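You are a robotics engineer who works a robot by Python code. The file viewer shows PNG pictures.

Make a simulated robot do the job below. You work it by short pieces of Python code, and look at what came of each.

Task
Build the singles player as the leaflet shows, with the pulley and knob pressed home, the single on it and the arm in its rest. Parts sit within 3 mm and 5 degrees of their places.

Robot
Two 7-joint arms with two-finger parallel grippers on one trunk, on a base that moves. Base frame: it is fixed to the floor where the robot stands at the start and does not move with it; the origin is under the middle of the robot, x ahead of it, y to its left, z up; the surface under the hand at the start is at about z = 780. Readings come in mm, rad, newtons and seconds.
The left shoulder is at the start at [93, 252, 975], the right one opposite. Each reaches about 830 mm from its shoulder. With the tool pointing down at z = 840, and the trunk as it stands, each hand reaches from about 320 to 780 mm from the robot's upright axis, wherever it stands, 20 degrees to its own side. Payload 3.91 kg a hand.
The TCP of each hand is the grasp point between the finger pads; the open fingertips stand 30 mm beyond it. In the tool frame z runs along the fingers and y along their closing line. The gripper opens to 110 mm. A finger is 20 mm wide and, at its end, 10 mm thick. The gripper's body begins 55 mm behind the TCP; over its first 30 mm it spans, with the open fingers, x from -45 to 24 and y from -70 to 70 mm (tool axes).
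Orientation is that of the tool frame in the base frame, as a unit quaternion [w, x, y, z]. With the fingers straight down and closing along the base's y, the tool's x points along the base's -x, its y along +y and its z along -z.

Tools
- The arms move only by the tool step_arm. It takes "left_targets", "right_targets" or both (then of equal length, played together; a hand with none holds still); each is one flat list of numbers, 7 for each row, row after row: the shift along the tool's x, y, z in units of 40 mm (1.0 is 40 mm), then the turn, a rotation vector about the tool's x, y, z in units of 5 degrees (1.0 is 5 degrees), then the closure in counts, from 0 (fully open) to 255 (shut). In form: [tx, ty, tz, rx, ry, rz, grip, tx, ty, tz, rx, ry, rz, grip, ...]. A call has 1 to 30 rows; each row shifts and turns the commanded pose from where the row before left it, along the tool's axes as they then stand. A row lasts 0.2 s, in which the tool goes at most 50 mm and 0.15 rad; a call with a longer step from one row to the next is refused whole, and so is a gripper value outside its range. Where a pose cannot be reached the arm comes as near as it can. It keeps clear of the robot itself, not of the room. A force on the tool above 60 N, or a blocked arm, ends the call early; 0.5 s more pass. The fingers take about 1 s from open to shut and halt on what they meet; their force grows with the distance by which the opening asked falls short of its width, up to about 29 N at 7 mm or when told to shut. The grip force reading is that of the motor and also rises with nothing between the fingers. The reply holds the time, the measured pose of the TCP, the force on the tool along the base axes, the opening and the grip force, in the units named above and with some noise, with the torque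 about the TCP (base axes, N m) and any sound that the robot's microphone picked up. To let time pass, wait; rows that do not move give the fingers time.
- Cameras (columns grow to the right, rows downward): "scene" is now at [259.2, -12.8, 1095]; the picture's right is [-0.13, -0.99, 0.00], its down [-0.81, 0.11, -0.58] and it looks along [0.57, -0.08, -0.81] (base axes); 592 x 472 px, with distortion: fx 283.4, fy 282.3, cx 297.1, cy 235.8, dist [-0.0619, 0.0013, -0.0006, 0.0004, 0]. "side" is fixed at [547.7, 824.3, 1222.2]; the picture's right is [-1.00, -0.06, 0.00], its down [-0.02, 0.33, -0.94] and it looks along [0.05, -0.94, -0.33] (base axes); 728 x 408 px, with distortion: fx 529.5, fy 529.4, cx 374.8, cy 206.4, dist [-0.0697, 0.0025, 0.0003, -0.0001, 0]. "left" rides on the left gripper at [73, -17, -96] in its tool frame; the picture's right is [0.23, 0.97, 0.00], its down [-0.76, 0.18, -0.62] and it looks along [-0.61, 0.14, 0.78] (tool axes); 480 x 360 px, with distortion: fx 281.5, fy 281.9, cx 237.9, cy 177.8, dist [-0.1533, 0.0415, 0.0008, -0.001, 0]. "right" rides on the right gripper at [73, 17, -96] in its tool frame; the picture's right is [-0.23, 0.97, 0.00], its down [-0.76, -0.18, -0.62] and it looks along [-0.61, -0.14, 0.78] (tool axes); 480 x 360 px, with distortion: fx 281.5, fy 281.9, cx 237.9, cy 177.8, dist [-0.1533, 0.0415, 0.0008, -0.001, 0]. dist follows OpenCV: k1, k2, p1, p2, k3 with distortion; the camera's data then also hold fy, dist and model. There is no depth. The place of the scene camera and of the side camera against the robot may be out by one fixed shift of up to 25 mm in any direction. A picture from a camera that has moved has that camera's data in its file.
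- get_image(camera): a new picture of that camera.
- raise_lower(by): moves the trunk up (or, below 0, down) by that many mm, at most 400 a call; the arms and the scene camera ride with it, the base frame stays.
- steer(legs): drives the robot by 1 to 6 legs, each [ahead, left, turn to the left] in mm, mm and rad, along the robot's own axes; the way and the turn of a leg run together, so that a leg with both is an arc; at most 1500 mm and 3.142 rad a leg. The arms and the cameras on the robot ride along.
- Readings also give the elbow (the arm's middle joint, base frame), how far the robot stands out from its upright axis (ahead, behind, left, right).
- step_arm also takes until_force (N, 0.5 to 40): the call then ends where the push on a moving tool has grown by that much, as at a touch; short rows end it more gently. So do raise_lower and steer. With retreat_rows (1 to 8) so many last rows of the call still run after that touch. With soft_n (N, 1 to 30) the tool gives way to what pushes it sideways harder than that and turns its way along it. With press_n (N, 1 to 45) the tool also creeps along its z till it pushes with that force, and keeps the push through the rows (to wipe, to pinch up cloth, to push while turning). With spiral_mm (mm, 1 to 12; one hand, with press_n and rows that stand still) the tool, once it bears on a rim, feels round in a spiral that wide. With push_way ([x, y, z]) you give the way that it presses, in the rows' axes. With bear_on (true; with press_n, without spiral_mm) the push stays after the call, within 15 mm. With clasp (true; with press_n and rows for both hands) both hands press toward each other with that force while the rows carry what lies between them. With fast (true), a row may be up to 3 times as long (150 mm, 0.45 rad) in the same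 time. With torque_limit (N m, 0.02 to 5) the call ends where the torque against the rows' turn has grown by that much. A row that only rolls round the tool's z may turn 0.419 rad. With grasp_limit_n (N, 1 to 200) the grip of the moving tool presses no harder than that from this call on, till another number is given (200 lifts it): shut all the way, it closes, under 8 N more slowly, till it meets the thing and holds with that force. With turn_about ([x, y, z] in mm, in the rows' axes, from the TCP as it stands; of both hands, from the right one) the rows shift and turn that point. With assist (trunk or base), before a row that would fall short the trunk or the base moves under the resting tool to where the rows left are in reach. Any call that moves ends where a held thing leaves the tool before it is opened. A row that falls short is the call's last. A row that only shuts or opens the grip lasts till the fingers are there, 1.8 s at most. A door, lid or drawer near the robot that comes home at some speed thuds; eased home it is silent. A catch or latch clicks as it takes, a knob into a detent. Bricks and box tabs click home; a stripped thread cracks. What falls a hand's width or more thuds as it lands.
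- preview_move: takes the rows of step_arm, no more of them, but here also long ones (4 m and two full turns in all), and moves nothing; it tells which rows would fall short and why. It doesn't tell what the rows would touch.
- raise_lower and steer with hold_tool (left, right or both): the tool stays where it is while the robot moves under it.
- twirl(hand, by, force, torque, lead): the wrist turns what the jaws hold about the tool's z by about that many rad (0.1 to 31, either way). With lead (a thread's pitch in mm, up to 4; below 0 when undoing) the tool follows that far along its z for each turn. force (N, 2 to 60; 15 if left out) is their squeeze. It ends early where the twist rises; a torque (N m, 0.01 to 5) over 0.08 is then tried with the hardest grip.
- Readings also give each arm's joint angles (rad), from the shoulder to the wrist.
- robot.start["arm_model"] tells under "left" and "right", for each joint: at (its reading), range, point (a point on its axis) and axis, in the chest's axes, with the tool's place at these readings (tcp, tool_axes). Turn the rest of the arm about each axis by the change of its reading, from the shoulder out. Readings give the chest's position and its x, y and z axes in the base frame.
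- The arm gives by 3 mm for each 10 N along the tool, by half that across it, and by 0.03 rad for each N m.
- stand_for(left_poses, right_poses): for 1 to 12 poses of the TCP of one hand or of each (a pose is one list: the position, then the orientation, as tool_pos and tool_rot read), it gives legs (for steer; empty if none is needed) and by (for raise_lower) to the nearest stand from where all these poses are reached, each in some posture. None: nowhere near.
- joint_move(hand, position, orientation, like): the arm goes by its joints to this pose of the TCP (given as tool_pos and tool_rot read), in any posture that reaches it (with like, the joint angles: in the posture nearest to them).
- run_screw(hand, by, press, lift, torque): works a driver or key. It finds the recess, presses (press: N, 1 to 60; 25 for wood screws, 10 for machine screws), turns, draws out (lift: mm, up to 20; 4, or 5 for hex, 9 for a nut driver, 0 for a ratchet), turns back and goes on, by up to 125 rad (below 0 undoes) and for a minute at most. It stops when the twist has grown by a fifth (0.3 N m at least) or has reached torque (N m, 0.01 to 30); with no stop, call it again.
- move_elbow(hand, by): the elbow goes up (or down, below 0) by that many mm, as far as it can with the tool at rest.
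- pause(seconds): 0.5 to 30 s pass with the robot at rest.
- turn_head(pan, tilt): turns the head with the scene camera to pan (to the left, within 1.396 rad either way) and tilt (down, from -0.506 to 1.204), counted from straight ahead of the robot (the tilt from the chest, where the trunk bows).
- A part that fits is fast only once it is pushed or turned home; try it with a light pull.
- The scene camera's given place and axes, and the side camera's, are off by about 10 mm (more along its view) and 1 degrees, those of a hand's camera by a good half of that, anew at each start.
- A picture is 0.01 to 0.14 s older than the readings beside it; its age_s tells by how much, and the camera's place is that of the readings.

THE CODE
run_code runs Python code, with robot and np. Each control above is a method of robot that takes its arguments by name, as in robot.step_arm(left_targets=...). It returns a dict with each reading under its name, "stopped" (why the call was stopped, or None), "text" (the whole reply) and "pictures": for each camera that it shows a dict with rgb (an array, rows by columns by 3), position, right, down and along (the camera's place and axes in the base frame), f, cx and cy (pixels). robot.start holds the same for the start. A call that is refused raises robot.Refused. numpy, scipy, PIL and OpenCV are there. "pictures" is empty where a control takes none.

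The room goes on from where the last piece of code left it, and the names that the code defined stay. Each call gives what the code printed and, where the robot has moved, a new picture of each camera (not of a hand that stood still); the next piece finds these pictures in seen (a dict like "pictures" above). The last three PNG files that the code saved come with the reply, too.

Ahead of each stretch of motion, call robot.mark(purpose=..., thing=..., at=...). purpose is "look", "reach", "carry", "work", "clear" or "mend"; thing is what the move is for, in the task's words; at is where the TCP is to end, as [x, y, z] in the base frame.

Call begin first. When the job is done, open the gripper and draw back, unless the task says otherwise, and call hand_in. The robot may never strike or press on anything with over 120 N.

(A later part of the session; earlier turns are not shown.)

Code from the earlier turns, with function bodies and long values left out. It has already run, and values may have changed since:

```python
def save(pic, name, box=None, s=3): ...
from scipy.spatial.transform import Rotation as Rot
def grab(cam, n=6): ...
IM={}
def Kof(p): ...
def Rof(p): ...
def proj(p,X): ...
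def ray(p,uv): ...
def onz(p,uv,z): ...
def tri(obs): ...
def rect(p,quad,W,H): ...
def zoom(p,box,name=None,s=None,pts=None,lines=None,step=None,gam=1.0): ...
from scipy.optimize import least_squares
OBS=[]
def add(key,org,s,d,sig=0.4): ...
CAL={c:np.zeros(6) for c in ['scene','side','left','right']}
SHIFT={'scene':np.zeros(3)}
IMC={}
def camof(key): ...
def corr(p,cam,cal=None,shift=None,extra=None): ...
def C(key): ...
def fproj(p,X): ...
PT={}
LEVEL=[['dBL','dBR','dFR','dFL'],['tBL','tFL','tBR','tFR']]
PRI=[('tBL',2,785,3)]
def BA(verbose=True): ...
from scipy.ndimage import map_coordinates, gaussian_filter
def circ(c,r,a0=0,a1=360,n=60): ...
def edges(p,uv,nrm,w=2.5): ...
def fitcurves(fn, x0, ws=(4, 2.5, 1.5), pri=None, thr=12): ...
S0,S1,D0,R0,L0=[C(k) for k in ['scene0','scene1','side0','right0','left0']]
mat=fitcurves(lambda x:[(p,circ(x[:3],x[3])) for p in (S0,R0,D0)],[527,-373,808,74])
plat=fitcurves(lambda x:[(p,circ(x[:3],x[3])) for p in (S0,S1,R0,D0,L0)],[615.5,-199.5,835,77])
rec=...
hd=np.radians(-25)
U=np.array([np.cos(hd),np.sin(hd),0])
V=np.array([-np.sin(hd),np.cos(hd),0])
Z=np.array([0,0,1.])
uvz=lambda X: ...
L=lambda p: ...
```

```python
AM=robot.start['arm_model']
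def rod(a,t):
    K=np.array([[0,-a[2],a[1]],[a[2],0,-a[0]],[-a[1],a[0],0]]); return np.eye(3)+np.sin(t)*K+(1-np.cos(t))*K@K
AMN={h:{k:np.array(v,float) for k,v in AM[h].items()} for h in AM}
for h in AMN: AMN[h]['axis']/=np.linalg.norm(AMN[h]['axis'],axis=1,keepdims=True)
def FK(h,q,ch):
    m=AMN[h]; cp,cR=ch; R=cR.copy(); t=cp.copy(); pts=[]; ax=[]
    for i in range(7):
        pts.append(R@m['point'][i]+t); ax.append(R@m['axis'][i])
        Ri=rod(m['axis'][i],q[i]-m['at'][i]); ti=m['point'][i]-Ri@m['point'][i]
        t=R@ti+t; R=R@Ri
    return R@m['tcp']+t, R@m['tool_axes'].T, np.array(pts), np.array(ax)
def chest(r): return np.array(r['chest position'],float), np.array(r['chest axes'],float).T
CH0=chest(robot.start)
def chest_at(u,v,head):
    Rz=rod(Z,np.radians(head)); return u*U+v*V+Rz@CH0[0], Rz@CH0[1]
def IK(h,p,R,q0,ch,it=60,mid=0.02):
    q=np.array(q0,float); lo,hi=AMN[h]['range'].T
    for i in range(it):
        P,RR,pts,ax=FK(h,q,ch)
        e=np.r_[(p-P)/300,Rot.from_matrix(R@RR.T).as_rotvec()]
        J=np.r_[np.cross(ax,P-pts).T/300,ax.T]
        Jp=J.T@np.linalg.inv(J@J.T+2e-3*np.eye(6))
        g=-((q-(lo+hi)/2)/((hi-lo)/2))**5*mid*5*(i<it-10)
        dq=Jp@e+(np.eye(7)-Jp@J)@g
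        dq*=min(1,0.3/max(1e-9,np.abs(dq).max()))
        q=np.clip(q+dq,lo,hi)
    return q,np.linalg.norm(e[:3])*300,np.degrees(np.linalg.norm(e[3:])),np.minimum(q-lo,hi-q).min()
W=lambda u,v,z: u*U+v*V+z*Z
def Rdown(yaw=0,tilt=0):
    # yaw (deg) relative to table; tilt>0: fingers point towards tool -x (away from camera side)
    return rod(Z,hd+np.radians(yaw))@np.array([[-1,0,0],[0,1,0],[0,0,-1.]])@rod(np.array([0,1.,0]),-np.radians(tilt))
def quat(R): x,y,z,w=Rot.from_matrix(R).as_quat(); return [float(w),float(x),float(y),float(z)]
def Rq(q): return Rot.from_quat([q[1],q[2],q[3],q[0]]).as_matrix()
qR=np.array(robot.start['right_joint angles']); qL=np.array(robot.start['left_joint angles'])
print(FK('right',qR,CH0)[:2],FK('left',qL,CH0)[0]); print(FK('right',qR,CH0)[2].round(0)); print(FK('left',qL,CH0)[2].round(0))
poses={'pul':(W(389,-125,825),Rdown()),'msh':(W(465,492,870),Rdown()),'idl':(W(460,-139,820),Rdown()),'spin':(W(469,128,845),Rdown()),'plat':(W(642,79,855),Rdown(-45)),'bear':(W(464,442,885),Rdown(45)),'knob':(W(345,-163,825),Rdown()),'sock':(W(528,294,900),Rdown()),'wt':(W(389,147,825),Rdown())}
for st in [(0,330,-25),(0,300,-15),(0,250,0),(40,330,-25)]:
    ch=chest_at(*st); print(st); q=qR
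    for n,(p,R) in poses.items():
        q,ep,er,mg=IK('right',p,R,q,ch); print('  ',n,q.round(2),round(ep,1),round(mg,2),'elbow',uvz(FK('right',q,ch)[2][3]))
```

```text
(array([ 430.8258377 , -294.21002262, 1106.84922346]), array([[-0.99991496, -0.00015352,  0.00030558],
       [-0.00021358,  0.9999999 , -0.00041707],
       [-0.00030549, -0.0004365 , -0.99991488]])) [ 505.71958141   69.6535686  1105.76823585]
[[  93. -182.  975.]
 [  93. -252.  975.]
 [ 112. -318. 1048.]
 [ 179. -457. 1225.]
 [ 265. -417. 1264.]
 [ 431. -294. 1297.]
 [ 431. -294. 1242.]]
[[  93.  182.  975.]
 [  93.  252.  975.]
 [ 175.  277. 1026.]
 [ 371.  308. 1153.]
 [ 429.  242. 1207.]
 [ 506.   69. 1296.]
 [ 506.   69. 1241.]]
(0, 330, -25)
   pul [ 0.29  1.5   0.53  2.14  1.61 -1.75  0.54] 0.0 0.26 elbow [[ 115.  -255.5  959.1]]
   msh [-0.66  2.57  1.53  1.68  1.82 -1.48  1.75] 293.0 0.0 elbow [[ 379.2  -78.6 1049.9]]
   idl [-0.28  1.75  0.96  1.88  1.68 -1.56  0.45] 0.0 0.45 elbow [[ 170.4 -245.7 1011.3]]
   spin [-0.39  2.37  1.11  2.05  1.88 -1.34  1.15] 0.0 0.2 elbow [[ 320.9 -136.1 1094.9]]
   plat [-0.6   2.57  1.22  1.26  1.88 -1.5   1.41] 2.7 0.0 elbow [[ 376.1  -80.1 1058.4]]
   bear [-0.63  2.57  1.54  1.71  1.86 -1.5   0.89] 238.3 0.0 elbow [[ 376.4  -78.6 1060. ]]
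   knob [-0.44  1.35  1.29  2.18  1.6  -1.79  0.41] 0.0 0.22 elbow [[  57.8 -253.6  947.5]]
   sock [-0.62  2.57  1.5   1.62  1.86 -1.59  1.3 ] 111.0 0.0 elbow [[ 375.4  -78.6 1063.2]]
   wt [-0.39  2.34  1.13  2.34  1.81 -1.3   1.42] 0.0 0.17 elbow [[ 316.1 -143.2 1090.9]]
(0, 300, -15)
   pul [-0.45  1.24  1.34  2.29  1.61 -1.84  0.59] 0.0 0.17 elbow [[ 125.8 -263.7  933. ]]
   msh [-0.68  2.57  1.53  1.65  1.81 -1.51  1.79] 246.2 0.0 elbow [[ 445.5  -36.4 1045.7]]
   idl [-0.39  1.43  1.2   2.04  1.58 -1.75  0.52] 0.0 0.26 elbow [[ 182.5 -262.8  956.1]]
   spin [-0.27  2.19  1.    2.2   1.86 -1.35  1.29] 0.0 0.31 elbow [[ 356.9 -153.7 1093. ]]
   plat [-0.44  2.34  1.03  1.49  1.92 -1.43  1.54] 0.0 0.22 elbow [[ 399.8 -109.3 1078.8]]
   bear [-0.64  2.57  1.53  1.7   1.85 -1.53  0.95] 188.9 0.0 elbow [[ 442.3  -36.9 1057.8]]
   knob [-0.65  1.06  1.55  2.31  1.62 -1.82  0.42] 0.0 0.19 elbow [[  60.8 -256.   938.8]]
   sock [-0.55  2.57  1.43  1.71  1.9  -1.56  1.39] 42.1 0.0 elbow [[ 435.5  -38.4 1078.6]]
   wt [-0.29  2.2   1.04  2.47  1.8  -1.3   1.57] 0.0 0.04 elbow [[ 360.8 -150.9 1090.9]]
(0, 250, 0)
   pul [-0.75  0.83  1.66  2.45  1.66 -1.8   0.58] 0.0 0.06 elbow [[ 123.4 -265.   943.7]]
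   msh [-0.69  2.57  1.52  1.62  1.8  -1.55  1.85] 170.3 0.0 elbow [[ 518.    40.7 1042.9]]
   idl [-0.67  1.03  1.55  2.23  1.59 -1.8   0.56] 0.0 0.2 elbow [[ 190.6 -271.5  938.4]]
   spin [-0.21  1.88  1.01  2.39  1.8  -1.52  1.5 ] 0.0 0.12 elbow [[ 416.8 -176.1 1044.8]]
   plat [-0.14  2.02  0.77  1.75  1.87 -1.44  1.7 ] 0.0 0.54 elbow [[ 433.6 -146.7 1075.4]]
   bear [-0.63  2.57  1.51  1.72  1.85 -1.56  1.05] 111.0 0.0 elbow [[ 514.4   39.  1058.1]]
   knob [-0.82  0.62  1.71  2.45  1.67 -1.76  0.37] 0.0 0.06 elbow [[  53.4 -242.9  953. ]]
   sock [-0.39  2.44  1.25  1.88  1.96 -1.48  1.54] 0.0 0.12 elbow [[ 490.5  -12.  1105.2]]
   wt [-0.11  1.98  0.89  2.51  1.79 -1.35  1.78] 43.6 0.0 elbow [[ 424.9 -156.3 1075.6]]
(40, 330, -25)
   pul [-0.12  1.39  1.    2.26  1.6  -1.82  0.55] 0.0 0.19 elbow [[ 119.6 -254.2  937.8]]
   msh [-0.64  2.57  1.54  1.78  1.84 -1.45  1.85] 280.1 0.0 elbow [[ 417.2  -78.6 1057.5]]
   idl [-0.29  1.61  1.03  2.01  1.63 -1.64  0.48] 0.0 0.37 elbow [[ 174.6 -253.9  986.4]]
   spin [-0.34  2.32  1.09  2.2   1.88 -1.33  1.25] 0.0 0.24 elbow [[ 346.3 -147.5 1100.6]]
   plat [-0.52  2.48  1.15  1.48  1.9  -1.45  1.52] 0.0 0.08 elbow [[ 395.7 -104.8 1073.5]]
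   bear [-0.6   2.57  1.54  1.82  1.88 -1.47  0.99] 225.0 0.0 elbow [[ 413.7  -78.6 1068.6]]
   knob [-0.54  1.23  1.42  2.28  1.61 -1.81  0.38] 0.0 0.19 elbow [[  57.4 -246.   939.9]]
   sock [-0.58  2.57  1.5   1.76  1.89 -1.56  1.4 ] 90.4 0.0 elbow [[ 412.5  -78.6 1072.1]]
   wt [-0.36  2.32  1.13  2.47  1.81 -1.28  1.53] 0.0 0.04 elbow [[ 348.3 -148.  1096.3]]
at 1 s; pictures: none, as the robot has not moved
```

```python
pl=lambda p,R:[float(a) for a in p]+quat(R)
r=robot.stand_for(right_poses=[pl(*poses[n]) for n in poses]); print(r)
r=robot.stand_for(right_poses=[pl(*poses[n]) for n in ['pul','msh','idl']]); print(r)
r=robot.stand_for(right_poses=[pl(*poses[n]) for n in ['msh']]); print(r)
r=robot.stand_for(left_poses=[pl(*poses[n]) for n in poses]); print(r)
rng=np.random.default_rng(0)
def allIK(h,p,R,ch,n=14):
    lo,hi=AMN[h]['range'].T; out=[]
    for i in range(n):
        q,ep,er,mg=IK(h,p,R,lo+(hi-lo)*rng.uniform(.1,.9,7),ch,it=70)
        if ep<0.5 and er<0.2 and not any(np.abs(q-o[0]).max()<0.5 for o in out): out.append((q,mg))
    return out
import time; t0=time.time()
for st in [(0,330,-25),(0,400,-25),(0,270,0)]:
    ch=chest_at(*st); print(st)
    for n in ['pul','knob','msh','plat']:
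        for q,mg in allIK('right',*poses[n],ch): print('  ',n,q.round(2),round(mg,2),'elbow',uvz(FK('right',q,ch)[2][3]))
print(time.time()-t0)
```

```text
{'stopped': None, 'text': 'legs: [[75.0, 300.0, 0.0]]\nby: 0.0', 'legs': [[75.0, 300.0, 0.0]], 'by': 0.0, 'pictures': {}}
{'stopped': None, 'text': 'legs: [[75.0, 300.0, 0.0]]\nby: 0.0', 'legs': [[75.0, 300.0, 0.0]], 'by': 0.0, 'pictures': {}}
{'stopped': None, 'text': 'legs: [[225.0, 150.0, 0.0]]\nby: 0.0', 'legs': [[225.0, 150.0, 0.0]], 'by': 0.0, 'pictures': {}}
{'stopped': None, 'text': 'legs: [[75.0, 0.0, 0.0], [0.0, 0.0, -0.524]]\nby: 100.0', 'legs': [[75.0, 0.0, 0.0], [0.0, 0.0, -0.524]], 'by': 100.0, 'pictures': {}}
(0, 330, -25)
   pul [ 0.69  2.05 -0.23  2.14  1.9  -1.18  0.44] 0.37 elbow [[ 116.6 -221.  1123.8]]
   pul [ 0.27  1.5   0.54  2.14 -1.53  1.75 -2.6 ] 0.26 elbow [[ 114.9 -255.6  960. ]]
   pul [ 0.88  1.77 -0.23  2.14 -1.4   1.47 -2.63] 0.37 elbow [[ 108.  -250.2 1039.3]]
   knob [-0.28  1.34  1.16  2.18  1.58 -1.83  0.41] 0.18 elbow [[  60.5 -252.7  936. ]]
   knob [ 1.49  1.87 -0.85  2.18 -1.4   1.47 -2.77] 0.23 elbow [[  49.3 -247.1 1041.4]]
   knob [-0.36  1.35  1.23  2.18 -1.55  1.81 -2.74] 0.2 elbow [[  59.2 -253.2  941.8]]
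   knob [ 2.3  -0.27  1.51  2.18 -1.68 -1.59 -1.92] 0.14 elbow [[ 421.1  136.  1004.3]]
   knob [ 2.34 -0.27  1.54  2.18  1.44  1.55  1.23] 0.13 elbow [[ 419.7  136.5 1016.4]]
   msh [ 2.17 -0.3  -1.23  1.19  1.39 -1.88  1.46] 0.1 elbow [[403.  203.  971.1]]
   msh [ 2.42 -0.26 -1.55  1.19 -1.38  1.62 -1.68] 0.15 elbow [[ 401.1  190.8 1039.8]]
   plat [ 2.29  0.6  -1.48  1.26  1.59 -1.72  1.45] 0.29 elbow [[ 384.3  -84.9 1000. ]]
   plat [ 2.36  0.6  -1.6   1.26 -1.47  1.66 -1.7 ] 0.35 elbow [[ 382.4  -85.2 1016. ]]
(0, 400, -25)
   pul [ 0.01  1.43  0.85  1.97  1.55 -1.81  0.3 ] 0.2 elbow [[  94.7 -185.2  944. ]]
   pul [-0.11  1.44  0.95  1.97 -1.58  1.78 -2.84] 0.16 elbow [[  93.5 -185.7  950.2]]
   pul [ 2.35 -0.19  1.57  1.97  1.44  1.54  1.36] 0.21 elbow [[ 422.8  181.7 1019.4]]
   pul [ 1.74  1.69 -1.01  1.97  1.65 -1.62  0.3 ] 0.38 elbow [[  87.  -185.9  996.6]]
   knob [-0.43  1.31  1.31  1.98  1.54 -1.82  0.16] 0.19 elbow [[  45.9 -181.5  941.2]]
   knob [ 2.38 -0.05  1.58  1.98  1.42  1.5   1.22] 0.35 elbow [[ 422.7  135.3 1030.6]]
   knob [ 2.3  -0.05  1.51  1.98 -1.67 -1.6  -1.93] 0.35 elbow [[ 426.   134.7 1003.9]]
   knob [ 1.78  1.86 -1.12  1.98 -1.45  1.55 -2.99] 0.01 elbow [[  36.9 -179.3 1016.1]]
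   msh [ 2.48 -0.03 -1.62  1.48 -1.3   1.54 -1.64] 0.37 elbow [[ 414.   187.6 1060.3]]
   msh [ 2.39 -0.03 -1.51  1.48  1.74 -1.64  1.52] 0.37 elbow [[ 419.9  187.8 1033.6]]
   plat [ 2.35  0.71 -1.58  1.23 -1.51  1.68 -1.83] 0.33 elbow [[ 362.6  -47.3 1010.1]]
   plat [ 2.17  0.69 -1.25  1.23  1.44 -1.83  1.3 ] 0.18 elbow [[368.1 -42.6 971.1]]
   plat [-1.12  2.51  2.17  1.23  1.24 -1.96  1.27] 0.03 elbow [[374.1 -29.6 936.8]]
   plat [-0.55  2.47  1.12  1.23  1.92 -1.47  1.26] 0.09 elbow [[ 356.9  -37.4 1064.9]]
(0, 270, 0)
   pul [-0.76  0.8   1.66  2.4   1.65 -1.79  0.5 ] 0.11 elbow [[ 112.6 -242.6  944.4]]
   pul [-0.76  0.8   1.66  2.4  -1.49  1.79 -2.64] 0.11 elbow [[ 112.6 -242.7  944.7]]
   pul [ 2.43  0.1   1.5   2.4  -1.75 -1.45 -2.07] 0.11 elbow [[ 508.6  157.9 1046.2]]
   pul [ 1.83  2.42 -1.29  2.4   1.78 -1.37  0.44] 0.11 elbow [[ 103.2 -227.5 1070.1]]
   knob [2.4  0.31 1.45 2.39 1.4  1.49 0.87] 0.12 elbow [[ 520.2   90.4 1033.6]]
   knob [-0.83  0.6   1.71  2.39  1.66 -1.76  0.29] 0.12 elbow [[  47.9 -220.4  954.4]]
   knob [ 2.4   0.31  1.45  2.39 -1.74 -1.49 -2.27] 0.12 elbow [[ 519.8   90.6 1036.1]]
   knob [-0.81  0.6   1.71  2.39 -1.49  1.77 -2.85] 0.12 elbow [[  48.8 -220.6  950.7]]
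   msh [ 2.37  0.2  -1.51  1.54  1.72 -1.66  1.79] 0.34 elbow [[ 503.6  187.5 1027.3]]
   msh [ 2.44  0.2  -1.6   1.54 -1.36  1.59 -1.36] 0.41 elbow [[ 500.5  185.7 1046.4]]
   plat [ 0.07  2.1   0.44  1.75 -1.16  1.32 -1.53] 0.47 elbow [[ 418.6 -123.5 1110.7]]
   plat [-0.2   1.94  0.87  1.75  1.81 -1.52  1.68] 0.49 elbow [[ 427.2 -142.4 1054.7]]
   plat [ 2.12  1.25 -1.24  1.75 -1.56  1.81 -1.42] 0.2 elbow [[ 439.9 -142.7  972.5]]
   plat [ 2.23  1.26 -1.37  1.75  1.61 -1.77  1.72] 0.24 elbow [[ 438.3 -144.3  982.4]]
   plat [ 2.3  -0.39  1.47  1.75  1.47  1.69  2.99] 0.01 elbow [[ 436.5  305.7 1005.2]]
2.768733024597168
at 1 s; pictures: scene, side
```

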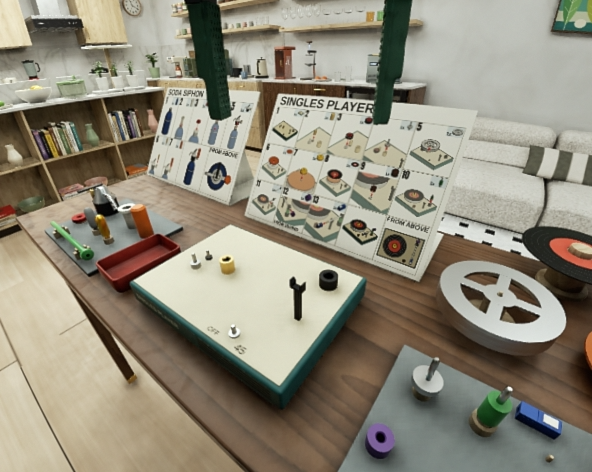

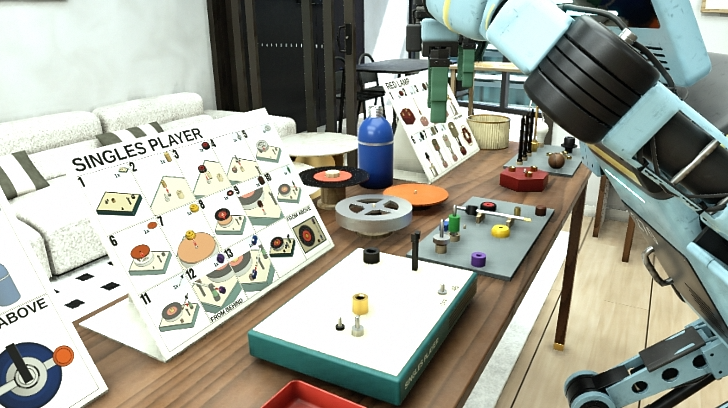

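```python
def Rhor(yaw,dip,side=1):
    # fingers point along table yaw, dipping by dip deg; closing line ~vertical; side=+1: tool y up
    z=rod(Z,hd+np.radians(yaw))@np.array([np.cos(np.radians(dip)),0,-np.sin(np.radians(dip))])
    y=side*(Z-z*z[2]); y/=np.linalg.norm(y); return np.array([np.cross(y,z),y,z]).T
poses.update({'ksh':(W(382,341,865),Rdown()),'wtT':(W(375,147,812),Rdown(180,-45)),'wtT2':(W(375,160,812),Rdown(135,-45)),'wtP':(W(560,295,910),Rdown(180,-45)),'cart':(W(500,10,820),Rdown(90)),'cartP':(W(370,291,915),Rdown(0))})
for yw in (0,-20):
    R=Rhor(yw,7); poses['rec%d'%yw]=(W(813,-25,848)-107*R[:,2],R)
for yw in (25,40):
    R=Rhor(yw,2); poses['recP%d'%yw]=(W(464,442,868)-107*R[:,2],R)
qA=np.array([2.2,0.8,-1.4,1.8,1.7,-1.6,1.0])
for st in [(0,400,-25),(-20,380,-15),(-40,400,-20),(-30,430,-25)]:
    ch=chest_at(*st); print(st)
    for n,(p,R) in poses.items():
        best=None
        for j7 in (1,-1.8):
            q0=qA.copy(); q0[6]=j7
            o=IK('right',p,R,q0,ch,100)
            if best is None or (o[1]+o[2]-o[3])<(best[1]+best[2]-best[3]): best=o
        q,ep,er,mg=best; print('  ',n,q.round(2),round(ep,1),round(mg,2),'elbow',uvz(FK('right',q,ch)[2][3]))
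    for n,(p,R) in {'park':(W(440,690,960),Rdown(-90,20)),'matP':(W(464,520,895),Rdown(-90,10))}.items():
        for q,mg in allIK('left',p,R,ch): print('  L',n,q.round(2),round(mg,2),'elbow',uvz(FK('left',q,ch)[2][3]))
```

```text
59 -2.07  2.51  1.22 -1.9  -0.35] 35.3 0.0 elbow [[ 368.8  -14.7 1072.9]]
   wtP [ 2.36  0.58 -1.51  2.1   0.96 -1.59 -1.64] 0.0 0.41 elbow [[ 384.7  -10.  1020. ]]
   cart [ 2.18  1.2  -1.42  1.86  1.59 -1.69 -0.91] 0.0 0.32 elbow [[ 240.2 -152.7  973.9]]
   cartP [ 2.49  0.59 -1.4   2.23  1.95 -1.68  1.67] 0.0 0.29 elbow [[ 373.5  -14.2 1059.1]]
   rec0 [ 1.12  0.68 -0.12  1.7   0.44 -0.65  1.86] 0.0 0.81 elbow [[239.1 -59.  756.9]]
   rec-20 [ 1.17  0.26 -0.03  1.75 -0.26 -0.9   2.  ] 0.0 0.66 elbow [[280.2  62.1 711.9]]
   recP25 [ 2.36  0.06 -2.14  2.51 -0.14 -2.01 -2.66] 37.7 0.0 elbow [[ 425.9  152.6 1007.3]]
   recP40 [ 2.34  0.52 -2.2   2.51 -0.47 -1.54 -2.82] 73.9 0.0 elbow [[394.8   4.5 993.3]]
  L park [ 2.24  1.17 -1.07  2.    2.04 -1.76 -0.61] 0.25 elbow [[247.  947.7 993.9]]
  L park [ 0.39  2.24  0.41  2.   -0.64  1.21  2.08] 0.33 elbow [[ 173.5  906.  1176.6]]
  L park [-0.17  1.95  1.19  2.    2.2  -1.5  -0.76] 0.5 elbow [[ 210.3  949.7 1070.7]]
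  L matP [ 2.33  0.68 -1.37  2.    1.81 -1.61 -0.22] 0.4 elbow [[ 367.9  838.2 1013.4]]
  L matP [ 2.38  0.69 -1.43  1.99 -1.31  1.57  2.91] 0.09 elbow [[ 365.1  839.7 1024.7]]
  L matP [-0.44  2.47  1.33  2.    1.99 -1.32 -0.32] 0.1 elbow [[ 343.1  836.6 1098.1]]
  L matP [-0.18  2.56  1.    1.99 -0.96  1.1   2.69] 0.01 elbow [[ 318.7  813.5 1161.6]]
(-20, 380, -15)
   pul [ 1.59  2.   -1.03  2.04  1.77 -1.42  0.26] 0.0 0.48 elbow [[  87.3 -175.6 1055.6]]
   msh [ 2.4   0.15 -1.54  1.56  1.75 -1.63  1.59] 0.0 0.38 elbow [[ 442.1  185.  1036.6]]
   idl [ 1.66  1.74 -1.    1.78  1.66 -1.57  0.24] 0.0 0.43 elbow [[ 154.6 -182.9 1006.3]]
   spin [ 2.23  1.23 -1.39  2.15  1.68 -1.73  1.1 ] 0.0 0.28 elbow [[ 304.7 -128.   982.7]]
   plat [ 2.31  0.95 -1.5   1.36  1.59 -1.72  1.37] 0.0 0.28 elbow [[373.  -64.6 997.4]]
   bear [ 2.42  0.3  -1.52  1.7   1.78 -1.65  0.81] 0.0 0.36 elbow [[ 442.6  135.7 1044.1]]
   knob [ 1.66  2.15 -1.17  2.03  1.8  -1.37  0.1 ] 0.0 0.42 elbow [[  41.1 -164.6 1068.5]]
   sock [ 2.44  0.68 -1.52  1.77  1.78 -1.72  1.29] 0.0 0.29 elbow [[ 414.6   11.7 1038.1]]
   wt [ 2.15  1.3  -1.34  2.44  1.69 -1.69  1.32] 0.0 0.07 elbow [[ 284.7 -140.7  974.8]]
   ksh [ 2.41  0.6  -1.5   2.22  1.81 -1.62  1.81] 0.0 0.29 elbow [[ 425.6   36.2 1032.8]]
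   wtT [ 1.9   1.81 -1.48  2.51  0.56 -1.43 -1.58] 218.6 0.0 elbow [[ 128.5 -185.9  993.4]]
   wtT2 [ 2.61  0.74 -2.1   2.51  1.25 -1.97 -0.27] 50.3 0.0 elbow [[ 396.4  -12.1 1061.4]]
   wtP [ 2.37  0.76 -1.51  2.18  0.97 -1.65 -1.6 ] 0.0 0.33 elbow [[ 406.5  -11.9 1016.7]]
   cart [ 2.03  1.43 -1.25  1.95  1.59 -1.7  -0.88] 0.0 0.31 elbow [[ 245.6 -160.3  970.4]]
   cartP [ 2.49  0.75 -1.38  2.29  1.97 -1.71  1.76] 0.0 0.22 elbow [[ 400.   -11.4 1050.5]]
   rec0 [ 0.89  0.78  0.14  1.79  0.42 -0.66  1.92] 0.0 0.72 elbow [[241.2 -71.2 756.1]]
   rec-20 [ 1.06  0.37  0.14  1.84 -0.24 -0.95  2.02] 0.0 0.67 elbow [[286.2  51.3 704.6]]
   recP25 [ 2.91 -0.34 -2.38  2.51  0.52 -2.01 -1.72] 44.5 0.0 elbow [[ 339.2  319.2 1155.2]]
   recP40 [ 2.27  0.68 -2.19  2.51 -0.5  -1.61 -2.9 ] 93.5 0.0 elbow [[419.1   7.4 971.4]]
  L park [ 2.33  0.89 -1.22  1.75  1.99 -1.74 -0.76] 0.27 elbow [[ 212.8  920.3 1010.7]]
  L park [-0.31  2.25  1.24  1.75  2.25 -1.45 -0.94] 0.31 elbow [[ 178.7  914.9 1100.5]]
  L park [-0.02  2.37  0.81  1.75 -0.66  1.27  2.02] 0.19 elbow [[ 161.7  886.1 1163.1]]
  L park [ 2.42  0.9  -1.35  1.75 -1.11  1.68  2.35] 0.33 elbow [[ 205.1  922.4 1028.7]]
  L matP [ 2.32  0.45 -1.38  1.75  1.78 -1.62 -0.42] 0.39 elbow [[ 313.4  813.8 1014. ]]
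(-40, 400, -20)
   pul [ 1.66  1.74 -0.98  1.89  1.67 -1.59  0.26] 0.0 0.42 elbow [[  84.7 -175.9 1007.1]]
   msh [ 2.39  0.07 -1.54  1.44  1.74 -1.64  1.46] 0.0 0.37 elbow [[ 402.   190.9 1034.8]]
   idl [ 1.96  1.5  -1.19  1.61  1.56 -1.69  0.19] 0.0 0.32 elbow [[ 155.  -167.8  973.2]]
   spin [ 2.28  1.1  -1.46  1.99  1.66 -1.71  0.99] 0.0 0.3 elbow [[ 276.9 -109.3  989.4]]
   plat [ 2.31  0.75 -1.52  1.1   1.58 -1.71  1.23] 0.0 0.3 elbow [[ 354.4  -24.7 1002.4]]
   bear [ 2.42  0.22 -1.53  1.58  1.77 -1.65  0.68] 0.0 0.35 elbow [[ 401.8  141.4 1043.4]]
   knob [ 1.58  1.93 -1.01  1.91  1.76 -1.46  0.11] 0.0 0.55 elbow [[  37.8 -168.4 1043.8]]
   sock [ 2.44  0.57 -1.54  1.61  1.76 -1.71  1.15] 0.0 0.29 elbow [[ 377.    29.3 1040.9]]
   wt [ 2.21  1.19 -1.42  2.3   1.66 -1.68  1.2 ] 0.0 0.21 elbow [[ 251.7 -127.   978.5]]
   ksh [ 2.4   0.55 -1.51  2.12  1.79 -1.62  1.66] 0.0 0.38 elbow [[ 380.3   33.1 1032.3]]
   wtT [ 1.8   1.5  -1.32  2.51  0.62 -1.46 -1.65] 127.6 0.0 elbow [[ 155.1 -167.5  960.4]]
   wtT2 [ 2.56  0.76 -2.05  2.51  1.14 -1.94 -0.48] 24.1 0.0 elbow [[ 341.9  -30.4 1049.4]]
   wtP [ 2.33  0.68 -1.48  2.05  0.94 -1.57 -1.71] 0.0 0.44 elbow [[ 365.1   -5.7 1009.5]]
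   cart [ 2.15  1.26 -1.38  1.78  1.57 -1.69 -0.97] 0.0 0.31 elbow [[ 232.  -138.3  972. ]]
   cartP [ 2.48  0.7  -1.42  2.18  1.92 -1.71  1.61] 0.0 0.29 elbow [[ 353.1  -12.5 1051.2]]
   rec0 [ 1.12  0.75 -0.08  1.61  0.47 -0.6   1.86] 0.0 0.91 elbow [[232.9 -54.6 770.2]]
   rec-20 [ 1.2   0.32  0.05  1.66 -0.25 -0.86  2.  ] 0.0 0.72 elbow [[273.8  69.  721.5]]
   recP25 [ 2.36  0.25 -2.15  2.51 -0.19 -2.01 -2.7 ] 35.1 0.0 elbow [[ 406.6  127.4 1004.3]]
   recP40 [ 2.31  0.71 -2.17  2.51 -0.48 -1.4  -2.85] 63.8 0.0 elbow [[360.8 -16.3 983.7]]
  L park [ 2.3   0.95 -1.19  1.78  1.97 -1.75 -0.71] 0.26 elbow [[ 223.4  930.3 1005.6]]
  L park [ 0.    2.3   0.8   1.78 -0.71  1.28  2.1 ] 0.26 elbow [[ 170.4  904.6 1153.8]]
  L park [-0.25  2.2   1.17  1.78  2.24 -1.43 -0.9 ] 0.37 elbow [[ 185.9  926.4 1102. ]]
  L park [ 2.32  0.95 -1.2   1.78 -1.16  1.74  2.43] 0.27 elbow [[ 222.5  930.7 1007.8]]
  L matP [ 2.31  0.5  -1.37  1.74  1.76 -1.64 -0.38] 0.37 elbow [[ 323.   817.8 1009.1]]
  L matP [ 2.55  0.51 -1.67  1.74 -1.21  1.42  2.7 ] 0.3 elbow [[ 308.2  819.2 1070.9]]
(-30, 430, -25)
   pul [ 1.83  1.6  -1.07  1.8   1.61 -1.67  0.2 ] 0.0 0.33 elbow [[  83.7 -156.   982.5]]
   msh [ 2.4   0.04 -1.54  1.46  1.74 -1.63  1.43] 0.0 0.38 elbow [[ 391.6  193.1 1036. ]]
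   idl [ 2.07  1.38 -1.29  1.5   1.53 -1.7   0.11] 0.0 0.3 elbow [[ 154.  -144.1  970.3]]
   spin [ 2.29  1.04 -1.48  1.94  1.66 -1.7   0.91] 0.0 0.31 elbow [[258.2 -93.4 992.6]]
   plat [ 2.31  0.64 -1.52  1.    1.57 -1.7   1.14] 0.0 0.3 elbow [[ 346.     1.6 1003.9]]
   bear [ 2.42  0.19 -1.52  1.6   1.78 -1.65  0.63] 0.0 0.36 elbow [[ 388.6  144.3 1044.6]]
   knob [ 1.64  1.78 -0.98  1.81  1.68 -1.57  0.07] 0.0 0.44 elbow [[  36.6 -153.4 1013.2]]
   sock [ 2.44  0.52 -1.54  1.58  1.76 -1.71  1.08] 0.0 0.3 elbow [[ 360.1   39.4 1042.5]]
   wt [ 2.22  1.15 -1.44  2.26  1.66 -1.68  1.11] 0.0 0.26 elbow [[ 227.3 -113.6  980.3]]
   ksh [ 2.4   0.53 -1.51  2.12  1.79 -1.62  1.59] 0.0 0.39 elbow [[ 359.5   33.9 1033. ]]
   wtT [ 0.82 -0.25  0.26  2.51 -0.06 -2.01  2.76] 76.6 0.0 elbow [[147.7 252.9 661. ]]
   wtT2 [ 2.52  0.79 -2.01  2.51  1.06 -1.94 -0.6 ] 22.2 0.0 elbow [[ 310.   -38.8 1038.9]]
   wtP [ 2.31  0.65 -1.46  2.04  0.94 -1.53 -1.77] 0.0 0.47 elbow [[ 344.7   -0.3 1005. ]]
   cart [ 2.19  1.17 -1.43  1.7   1.57 -1.69 -1.04] 0.0 0.32 elbow [[ 221.  -117.1  974.8]]
   cartP [ 2.48  0.69 -1.42  2.17  1.92 -1.71  1.53] 0.0 0.3 elbow [[ 328.9  -10.3 1051.9]]
   rec0 [ 1.24  0.74 -0.22  1.52  0.55 -0.54  1.81] 0.0 1.0 elbow [[226.8 -42.4 784.2]]
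   rec-20 [ 1.25  0.29 -0.    1.59 -0.2  -0.81  1.97] 0.0 0.69 elbow [[268.9  82.8 729.6]]
   recP25 [ 2.35  0.29 -2.17  2.51 -0.26 -1.94 -2.73] 46.2 0.0 elbow [[ 388.8  106.9 1002.5]]
   recP40 [ 2.31  0.75 -2.17  2.51 -0.51 -1.28 -2.84] 65.0 0.0 elbow [[324.6 -30.7 982.9]]
  L park [ 0.22  2.3   0.57  1.92 -0.65  1.19  2.13] 0.27 elbow [[ 182.1  920.  1177.2]]
  L park [ 2.26  1.05 -1.11  1.92  1.99 -1.74 -0.58] 0.27 elbow [[252.8 955.9 997.6]]
  L park [-0.04  2.13  0.97  1.92  2.29 -1.36 -0.82] 0.44 elbow [[ 202.1  950.6 1117. ]]
  L matP [ 2.44  0.58 -1.52  1.85 -1.3   1.52  2.86] 0.14 elbow [[ 351.6  837.5 1040.9]]
  L matP [ 2.38  0.57 -1.45  1.85  1.81 -1.57 -0.27] 0.44 elbow [[ 355.1  836.4 1026.2]]
at 1 s; pictures: none, as the robot has not moved
```

```python
ST={k:v for k,v in robot.start.items() if k not in('pictures','arm_model')}
def upd(r,show=('right',)):
    ST.update({k:v for k,v in r.items() if k!='pictures'})
    std=set(robot.start.keys())
    print('t',r.get('time_s'),'stopped:',r['stopped'],{k:v for k,v in r.items() if k not in std})
    for h in show:
        print(' ',h,'uvz',uvz(r[h+'_tool_pos'])[0],'q',r[h+'_tool_rot'],'F',uvz(r[h+'_ft_force'])[0],'T',r[h+'_ft_torque'],'w',r[h+'_width'],'gf',r[h+'_grip_force'],'j',r[h+'_joint angles'])
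    return r
def pose(h): return np.array(ST[h+'_tool_pos'],float), Rq(ST[h+'_tool_rot'])
def leg_to(u,v,head):
    x,y,h=ST['robot x, y, heading']; th=np.radians(head)-h
    d=rod(Z,-(h+th/2))@(W(u,v,0)-np.array([x,y,0]))/np.sinc(th/2/np.pi)
    return [float(d[0]),float(d[1]),float(th)]
def snap(cam,tag,n=5):
    k=cam+str(tag); IM[k]=grab(cam,n); IM[k]['st']=dict(ST)
    if cam in('left','right'): IM[k]['tool']=pose(cam)
    return C(k)
for h in('left','right'): IM[h+'0']['tool']=pose(h)
lg=leg_to(-40,400,-20); print(lg)
robot.mark(purpose='reach',thing='pulley',at=W(415,145,1107).tolist())
r=upd(robot.steer(legs=[lg]),('right','left'))
r=upd(robot.turn_head(pan=-0.2,tilt=0.8),()); print(r['text'])
for c in('scene','right','left','side'): snap(c,2)
```

```text
[64.5613350899006, 395.0098953982948, -0.3480658503988659]
t 5.4 stopped: None {}
  right uvz [ 414.8  142.8 1106.2] q [0.0, 0.172, 0.985, 0.0] F [-0.8 -0.5  0.5] T [0.01, 0.02, 0.02] w 110.1 gf 0.1 j [0.401, 2.419, 0.744, 1.7, 2.44, -1.731, 0.639]
  left uvz [ 456.5  512.5 1105.1] q [0.0, 0.171, 0.985, 0.001] F [0.2 0.7 0.3] T [0.01, 0.0, 0.0] w 109.9 gf 0.0 j [2.772, 0.257, -1.393, 1.258, -1.117, 2.011, -1.99]
t 6.7 stopped: None {}
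time_s: 6.7
left_tool_pos: [630.7, 273.3, 1105.0]
left_tool_rot: [0.0, 0.171, 0.985, 0.001]
left_ft_force: [-0.1, -0.3, -0.1]
left_ft_torque: [-0.01, 0.01, 0.01]
left_width: 109.9
left_grip_force: 0.1
left_joint angles: [2.772, 0.257, -1.393, 1.257, -1.117, 2.011, -1.99]
left_elbow: [584.5, 540.9, 1152.5]
right_tool_pos: [436.8, -44.4, 1107.0]
right_tool_rot: [0.0, 0.172, 0.985, 0.0]
right_ft_force: [0.5, -0.6, 0.1]
right_ft_torque: [0.02, -0.01, -0.02]
right_width: 110.1
right_grip_force: 0.0
right_joint angles: [0.401, 2.419, 0.744, 1.7, 2.44, -1.731, 0.639]
right_elbow: [142.8, -110.6, 1224.2]
trunk travel left (down, up): [-234.0, 280.0]
robot x, y, heading: [130.6, 376.1, -0.339]
stands out: [554.0, 322.0, 381.0, 538.0]
chest position: [204.1, 352.8, 987.9]
chest axes: [[0.7506, -0.2708, -0.6028], [0.3394, 0.9406, 0.0], [0.567, -0.2046, 0.7979]]
head pan, tilt: [-0.202, 0.799]
at 7 s; pictures: scene, right, left, side
```

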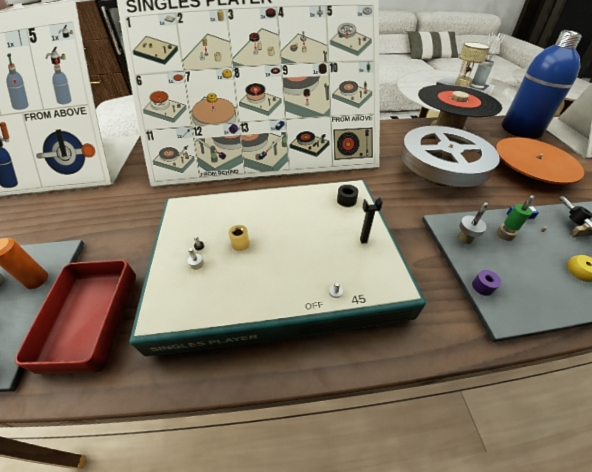

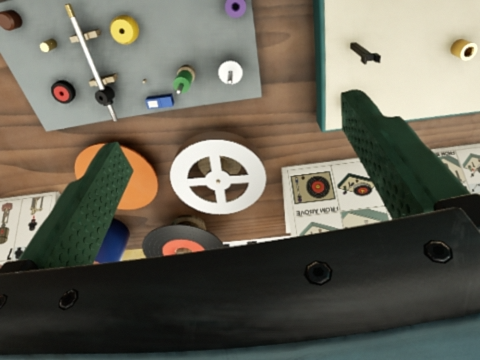

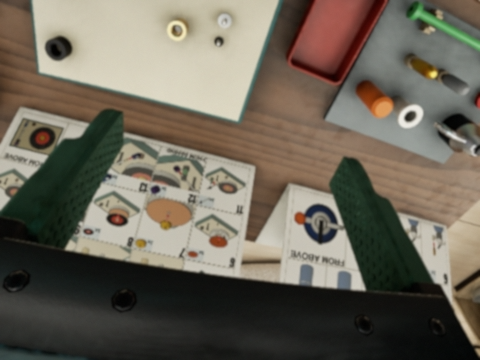

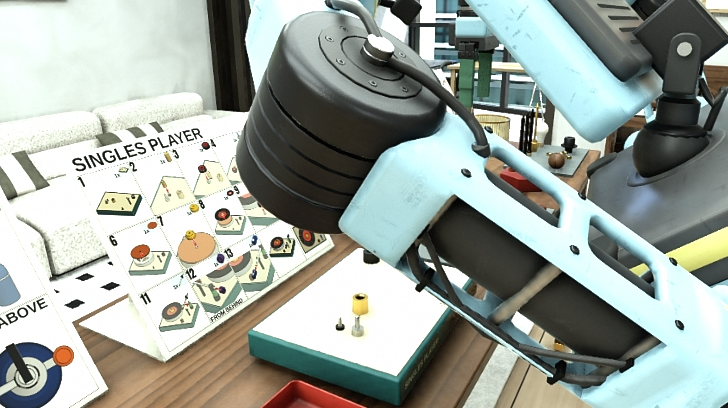

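```python
def allpts(p):
    X=np.array(list(PT.values())); d=(X-p['position'])@p['along']; Xc=X[d>30]
    n=np.linalg.norm(np.cross(Xc-p['position'],p['along']),axis=1)/d[d>30]
    return fproj(p,Xc[n<1.6])
p=C('scene2'); zoom(p,(120,170,440,370),'a.png',5,pts=allpts(p))
zoom(p,(390,70,592,350),'b.png',5,pts=allpts(p))
p=C('right2'); zoom(p,(0,0,480,260),'c.png',4,pts=allpts(p))
```

```text
zoom a.png origin 120 170 scale 5
zoom b.png origin 390 70 scale 5
zoom c.png origin 0 0 scale 4
at 7 s; pictures: a.png, b.png, c.png
```

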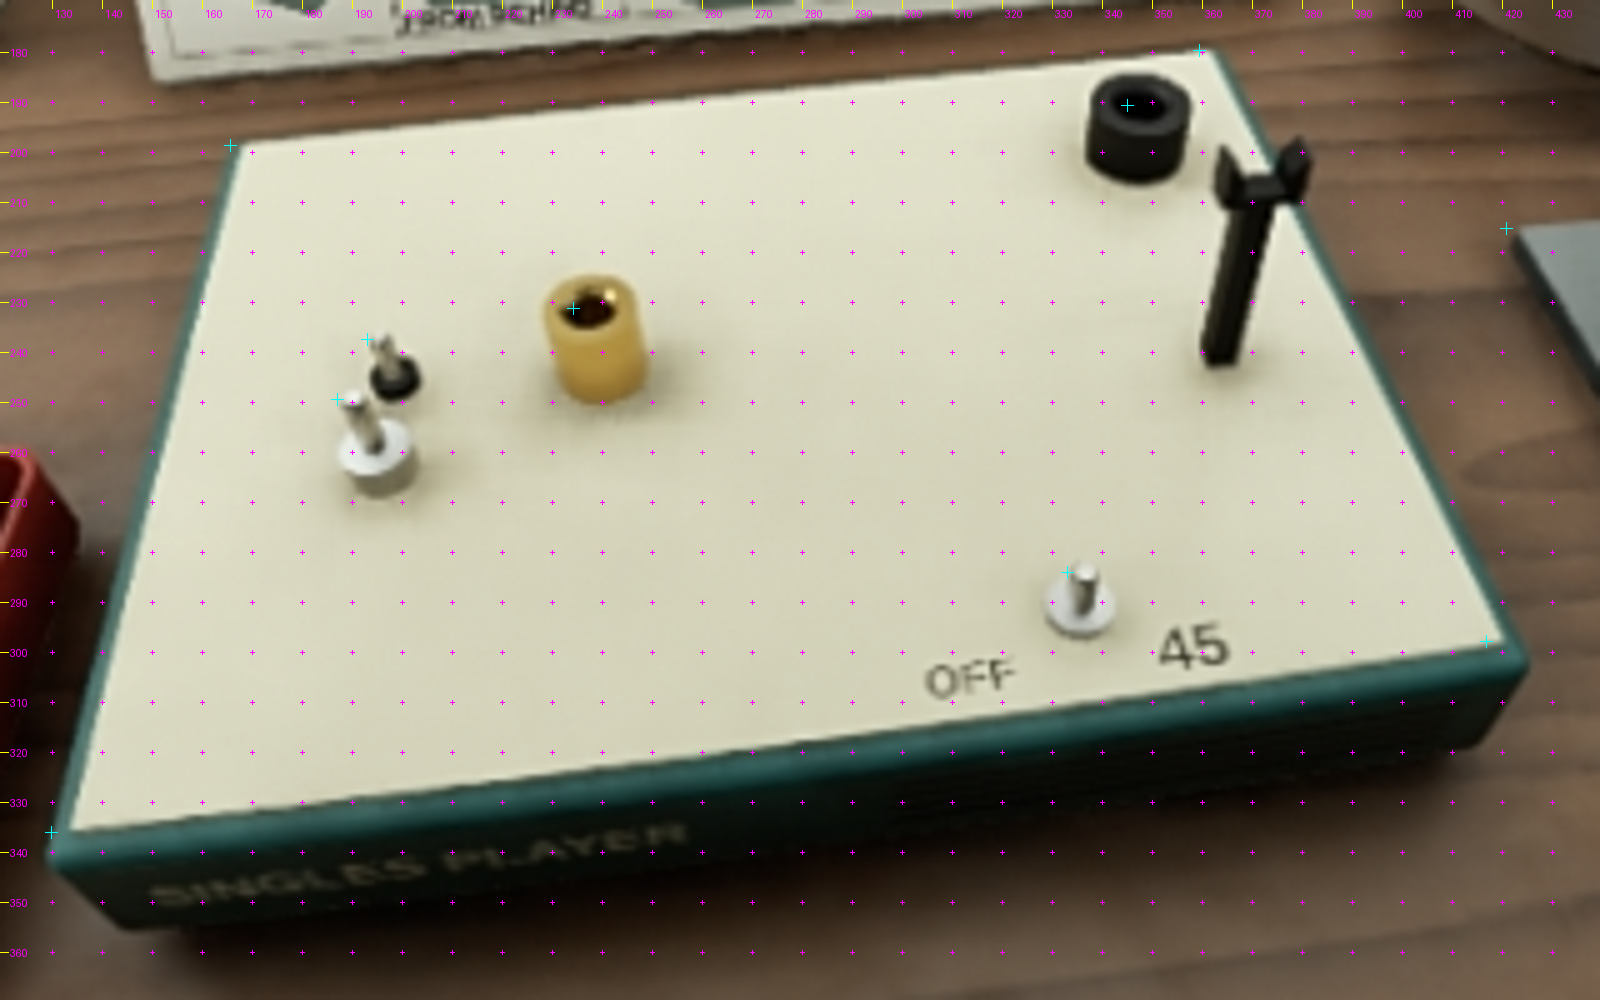

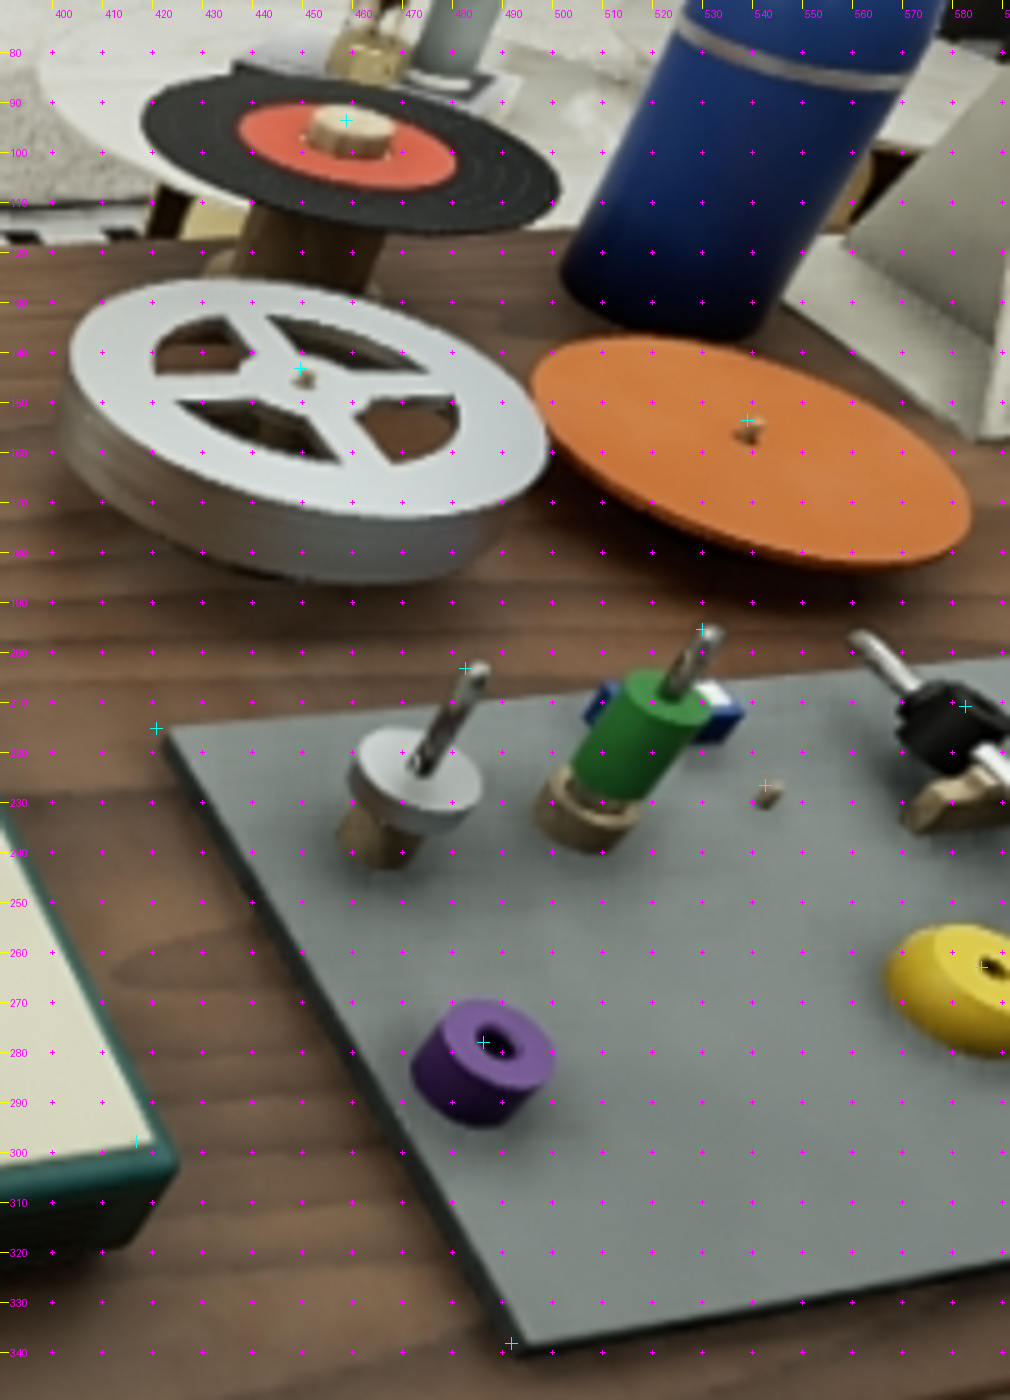

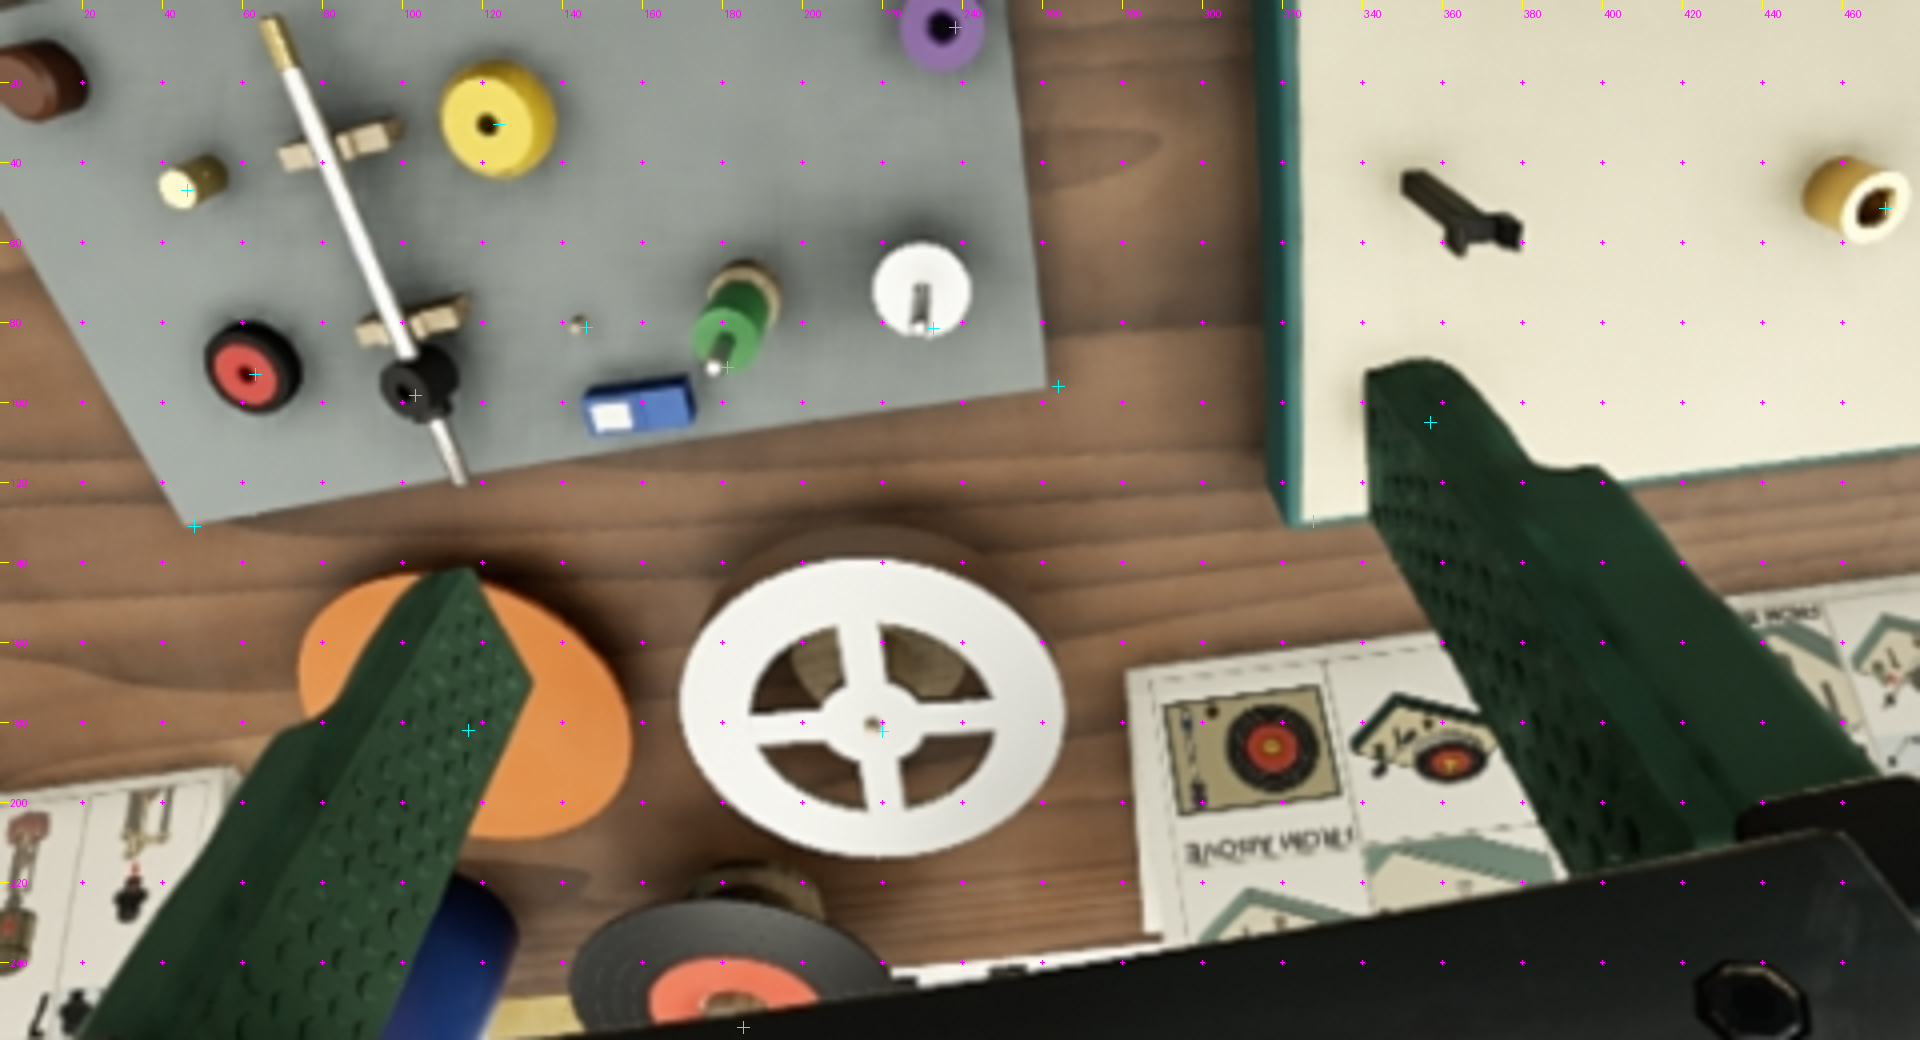

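```python
add('scene2',(120,170),5,dict(dBL=(241,146),dBR=(1211,49),dFR=(1504,641),dFL=(71,831),mshaft=(381,341),ipin=(354,399),bear=(589,308),sock=(1140,105),kshaft=(1085,573)))
add('scene2',(390,70),5,dict(tBL=(168,729),tFL=(528,1342),spin=(478,668),pil=(713,631),wt=(498,1043),peg=(776,787),adap=(992,968),matpeg=(757,422),platpeg=(308,370),recpeg=(353,124)))
add('right2',(0,0),4,dict(tBL=(1046,386),tBR=(185,524),spin=(919,328),pil=(713,368),wt=(941,27),peg=(575,326),adap=(487,124),pul=(177,189),idl=(246,373),hub=(405,393),platpeg=(872,729),bear=(1875,206),dBR=(1303,521)))
BA(False)
p=C('left2'); zoom(p,(20,0,300,140),'a.png',5,pts=allpts(p))
p=C('right2'); zoom(p,(60,70,420,260),'b.png',4,gam=0.55)
```

```text
scene [ 3.24  3.35  8.59 -1.28 -0.43  0.39] [1.56 1.7  1.42 0.09 0.11 0.11]
side [ 9.18 10.4  -6.81 -0.71 -0.69 -0.16] [3.33 3.04 3.37 0.1  0.16 0.13]
left [ 1.39 -3.48 -0.18  0.38 -0.08 -0.17] [2.33 2.68 2.68 0.31 0.22 0.18]
right [ 3.19 -1.77  3.59 -0.79 -0.11  0.12] [2.15 2.29 2.75 0.19 0.13 0.13]
shift {'scene': array([ -8.78050915,  -0.83276418, -15.61150686])}
cost 28.046951294831462 324
zoom a.png origin 20 0 scale 5
zoom b.png origin 60 70 scale 4
at 7 s; pictures: a.png, b.png
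```

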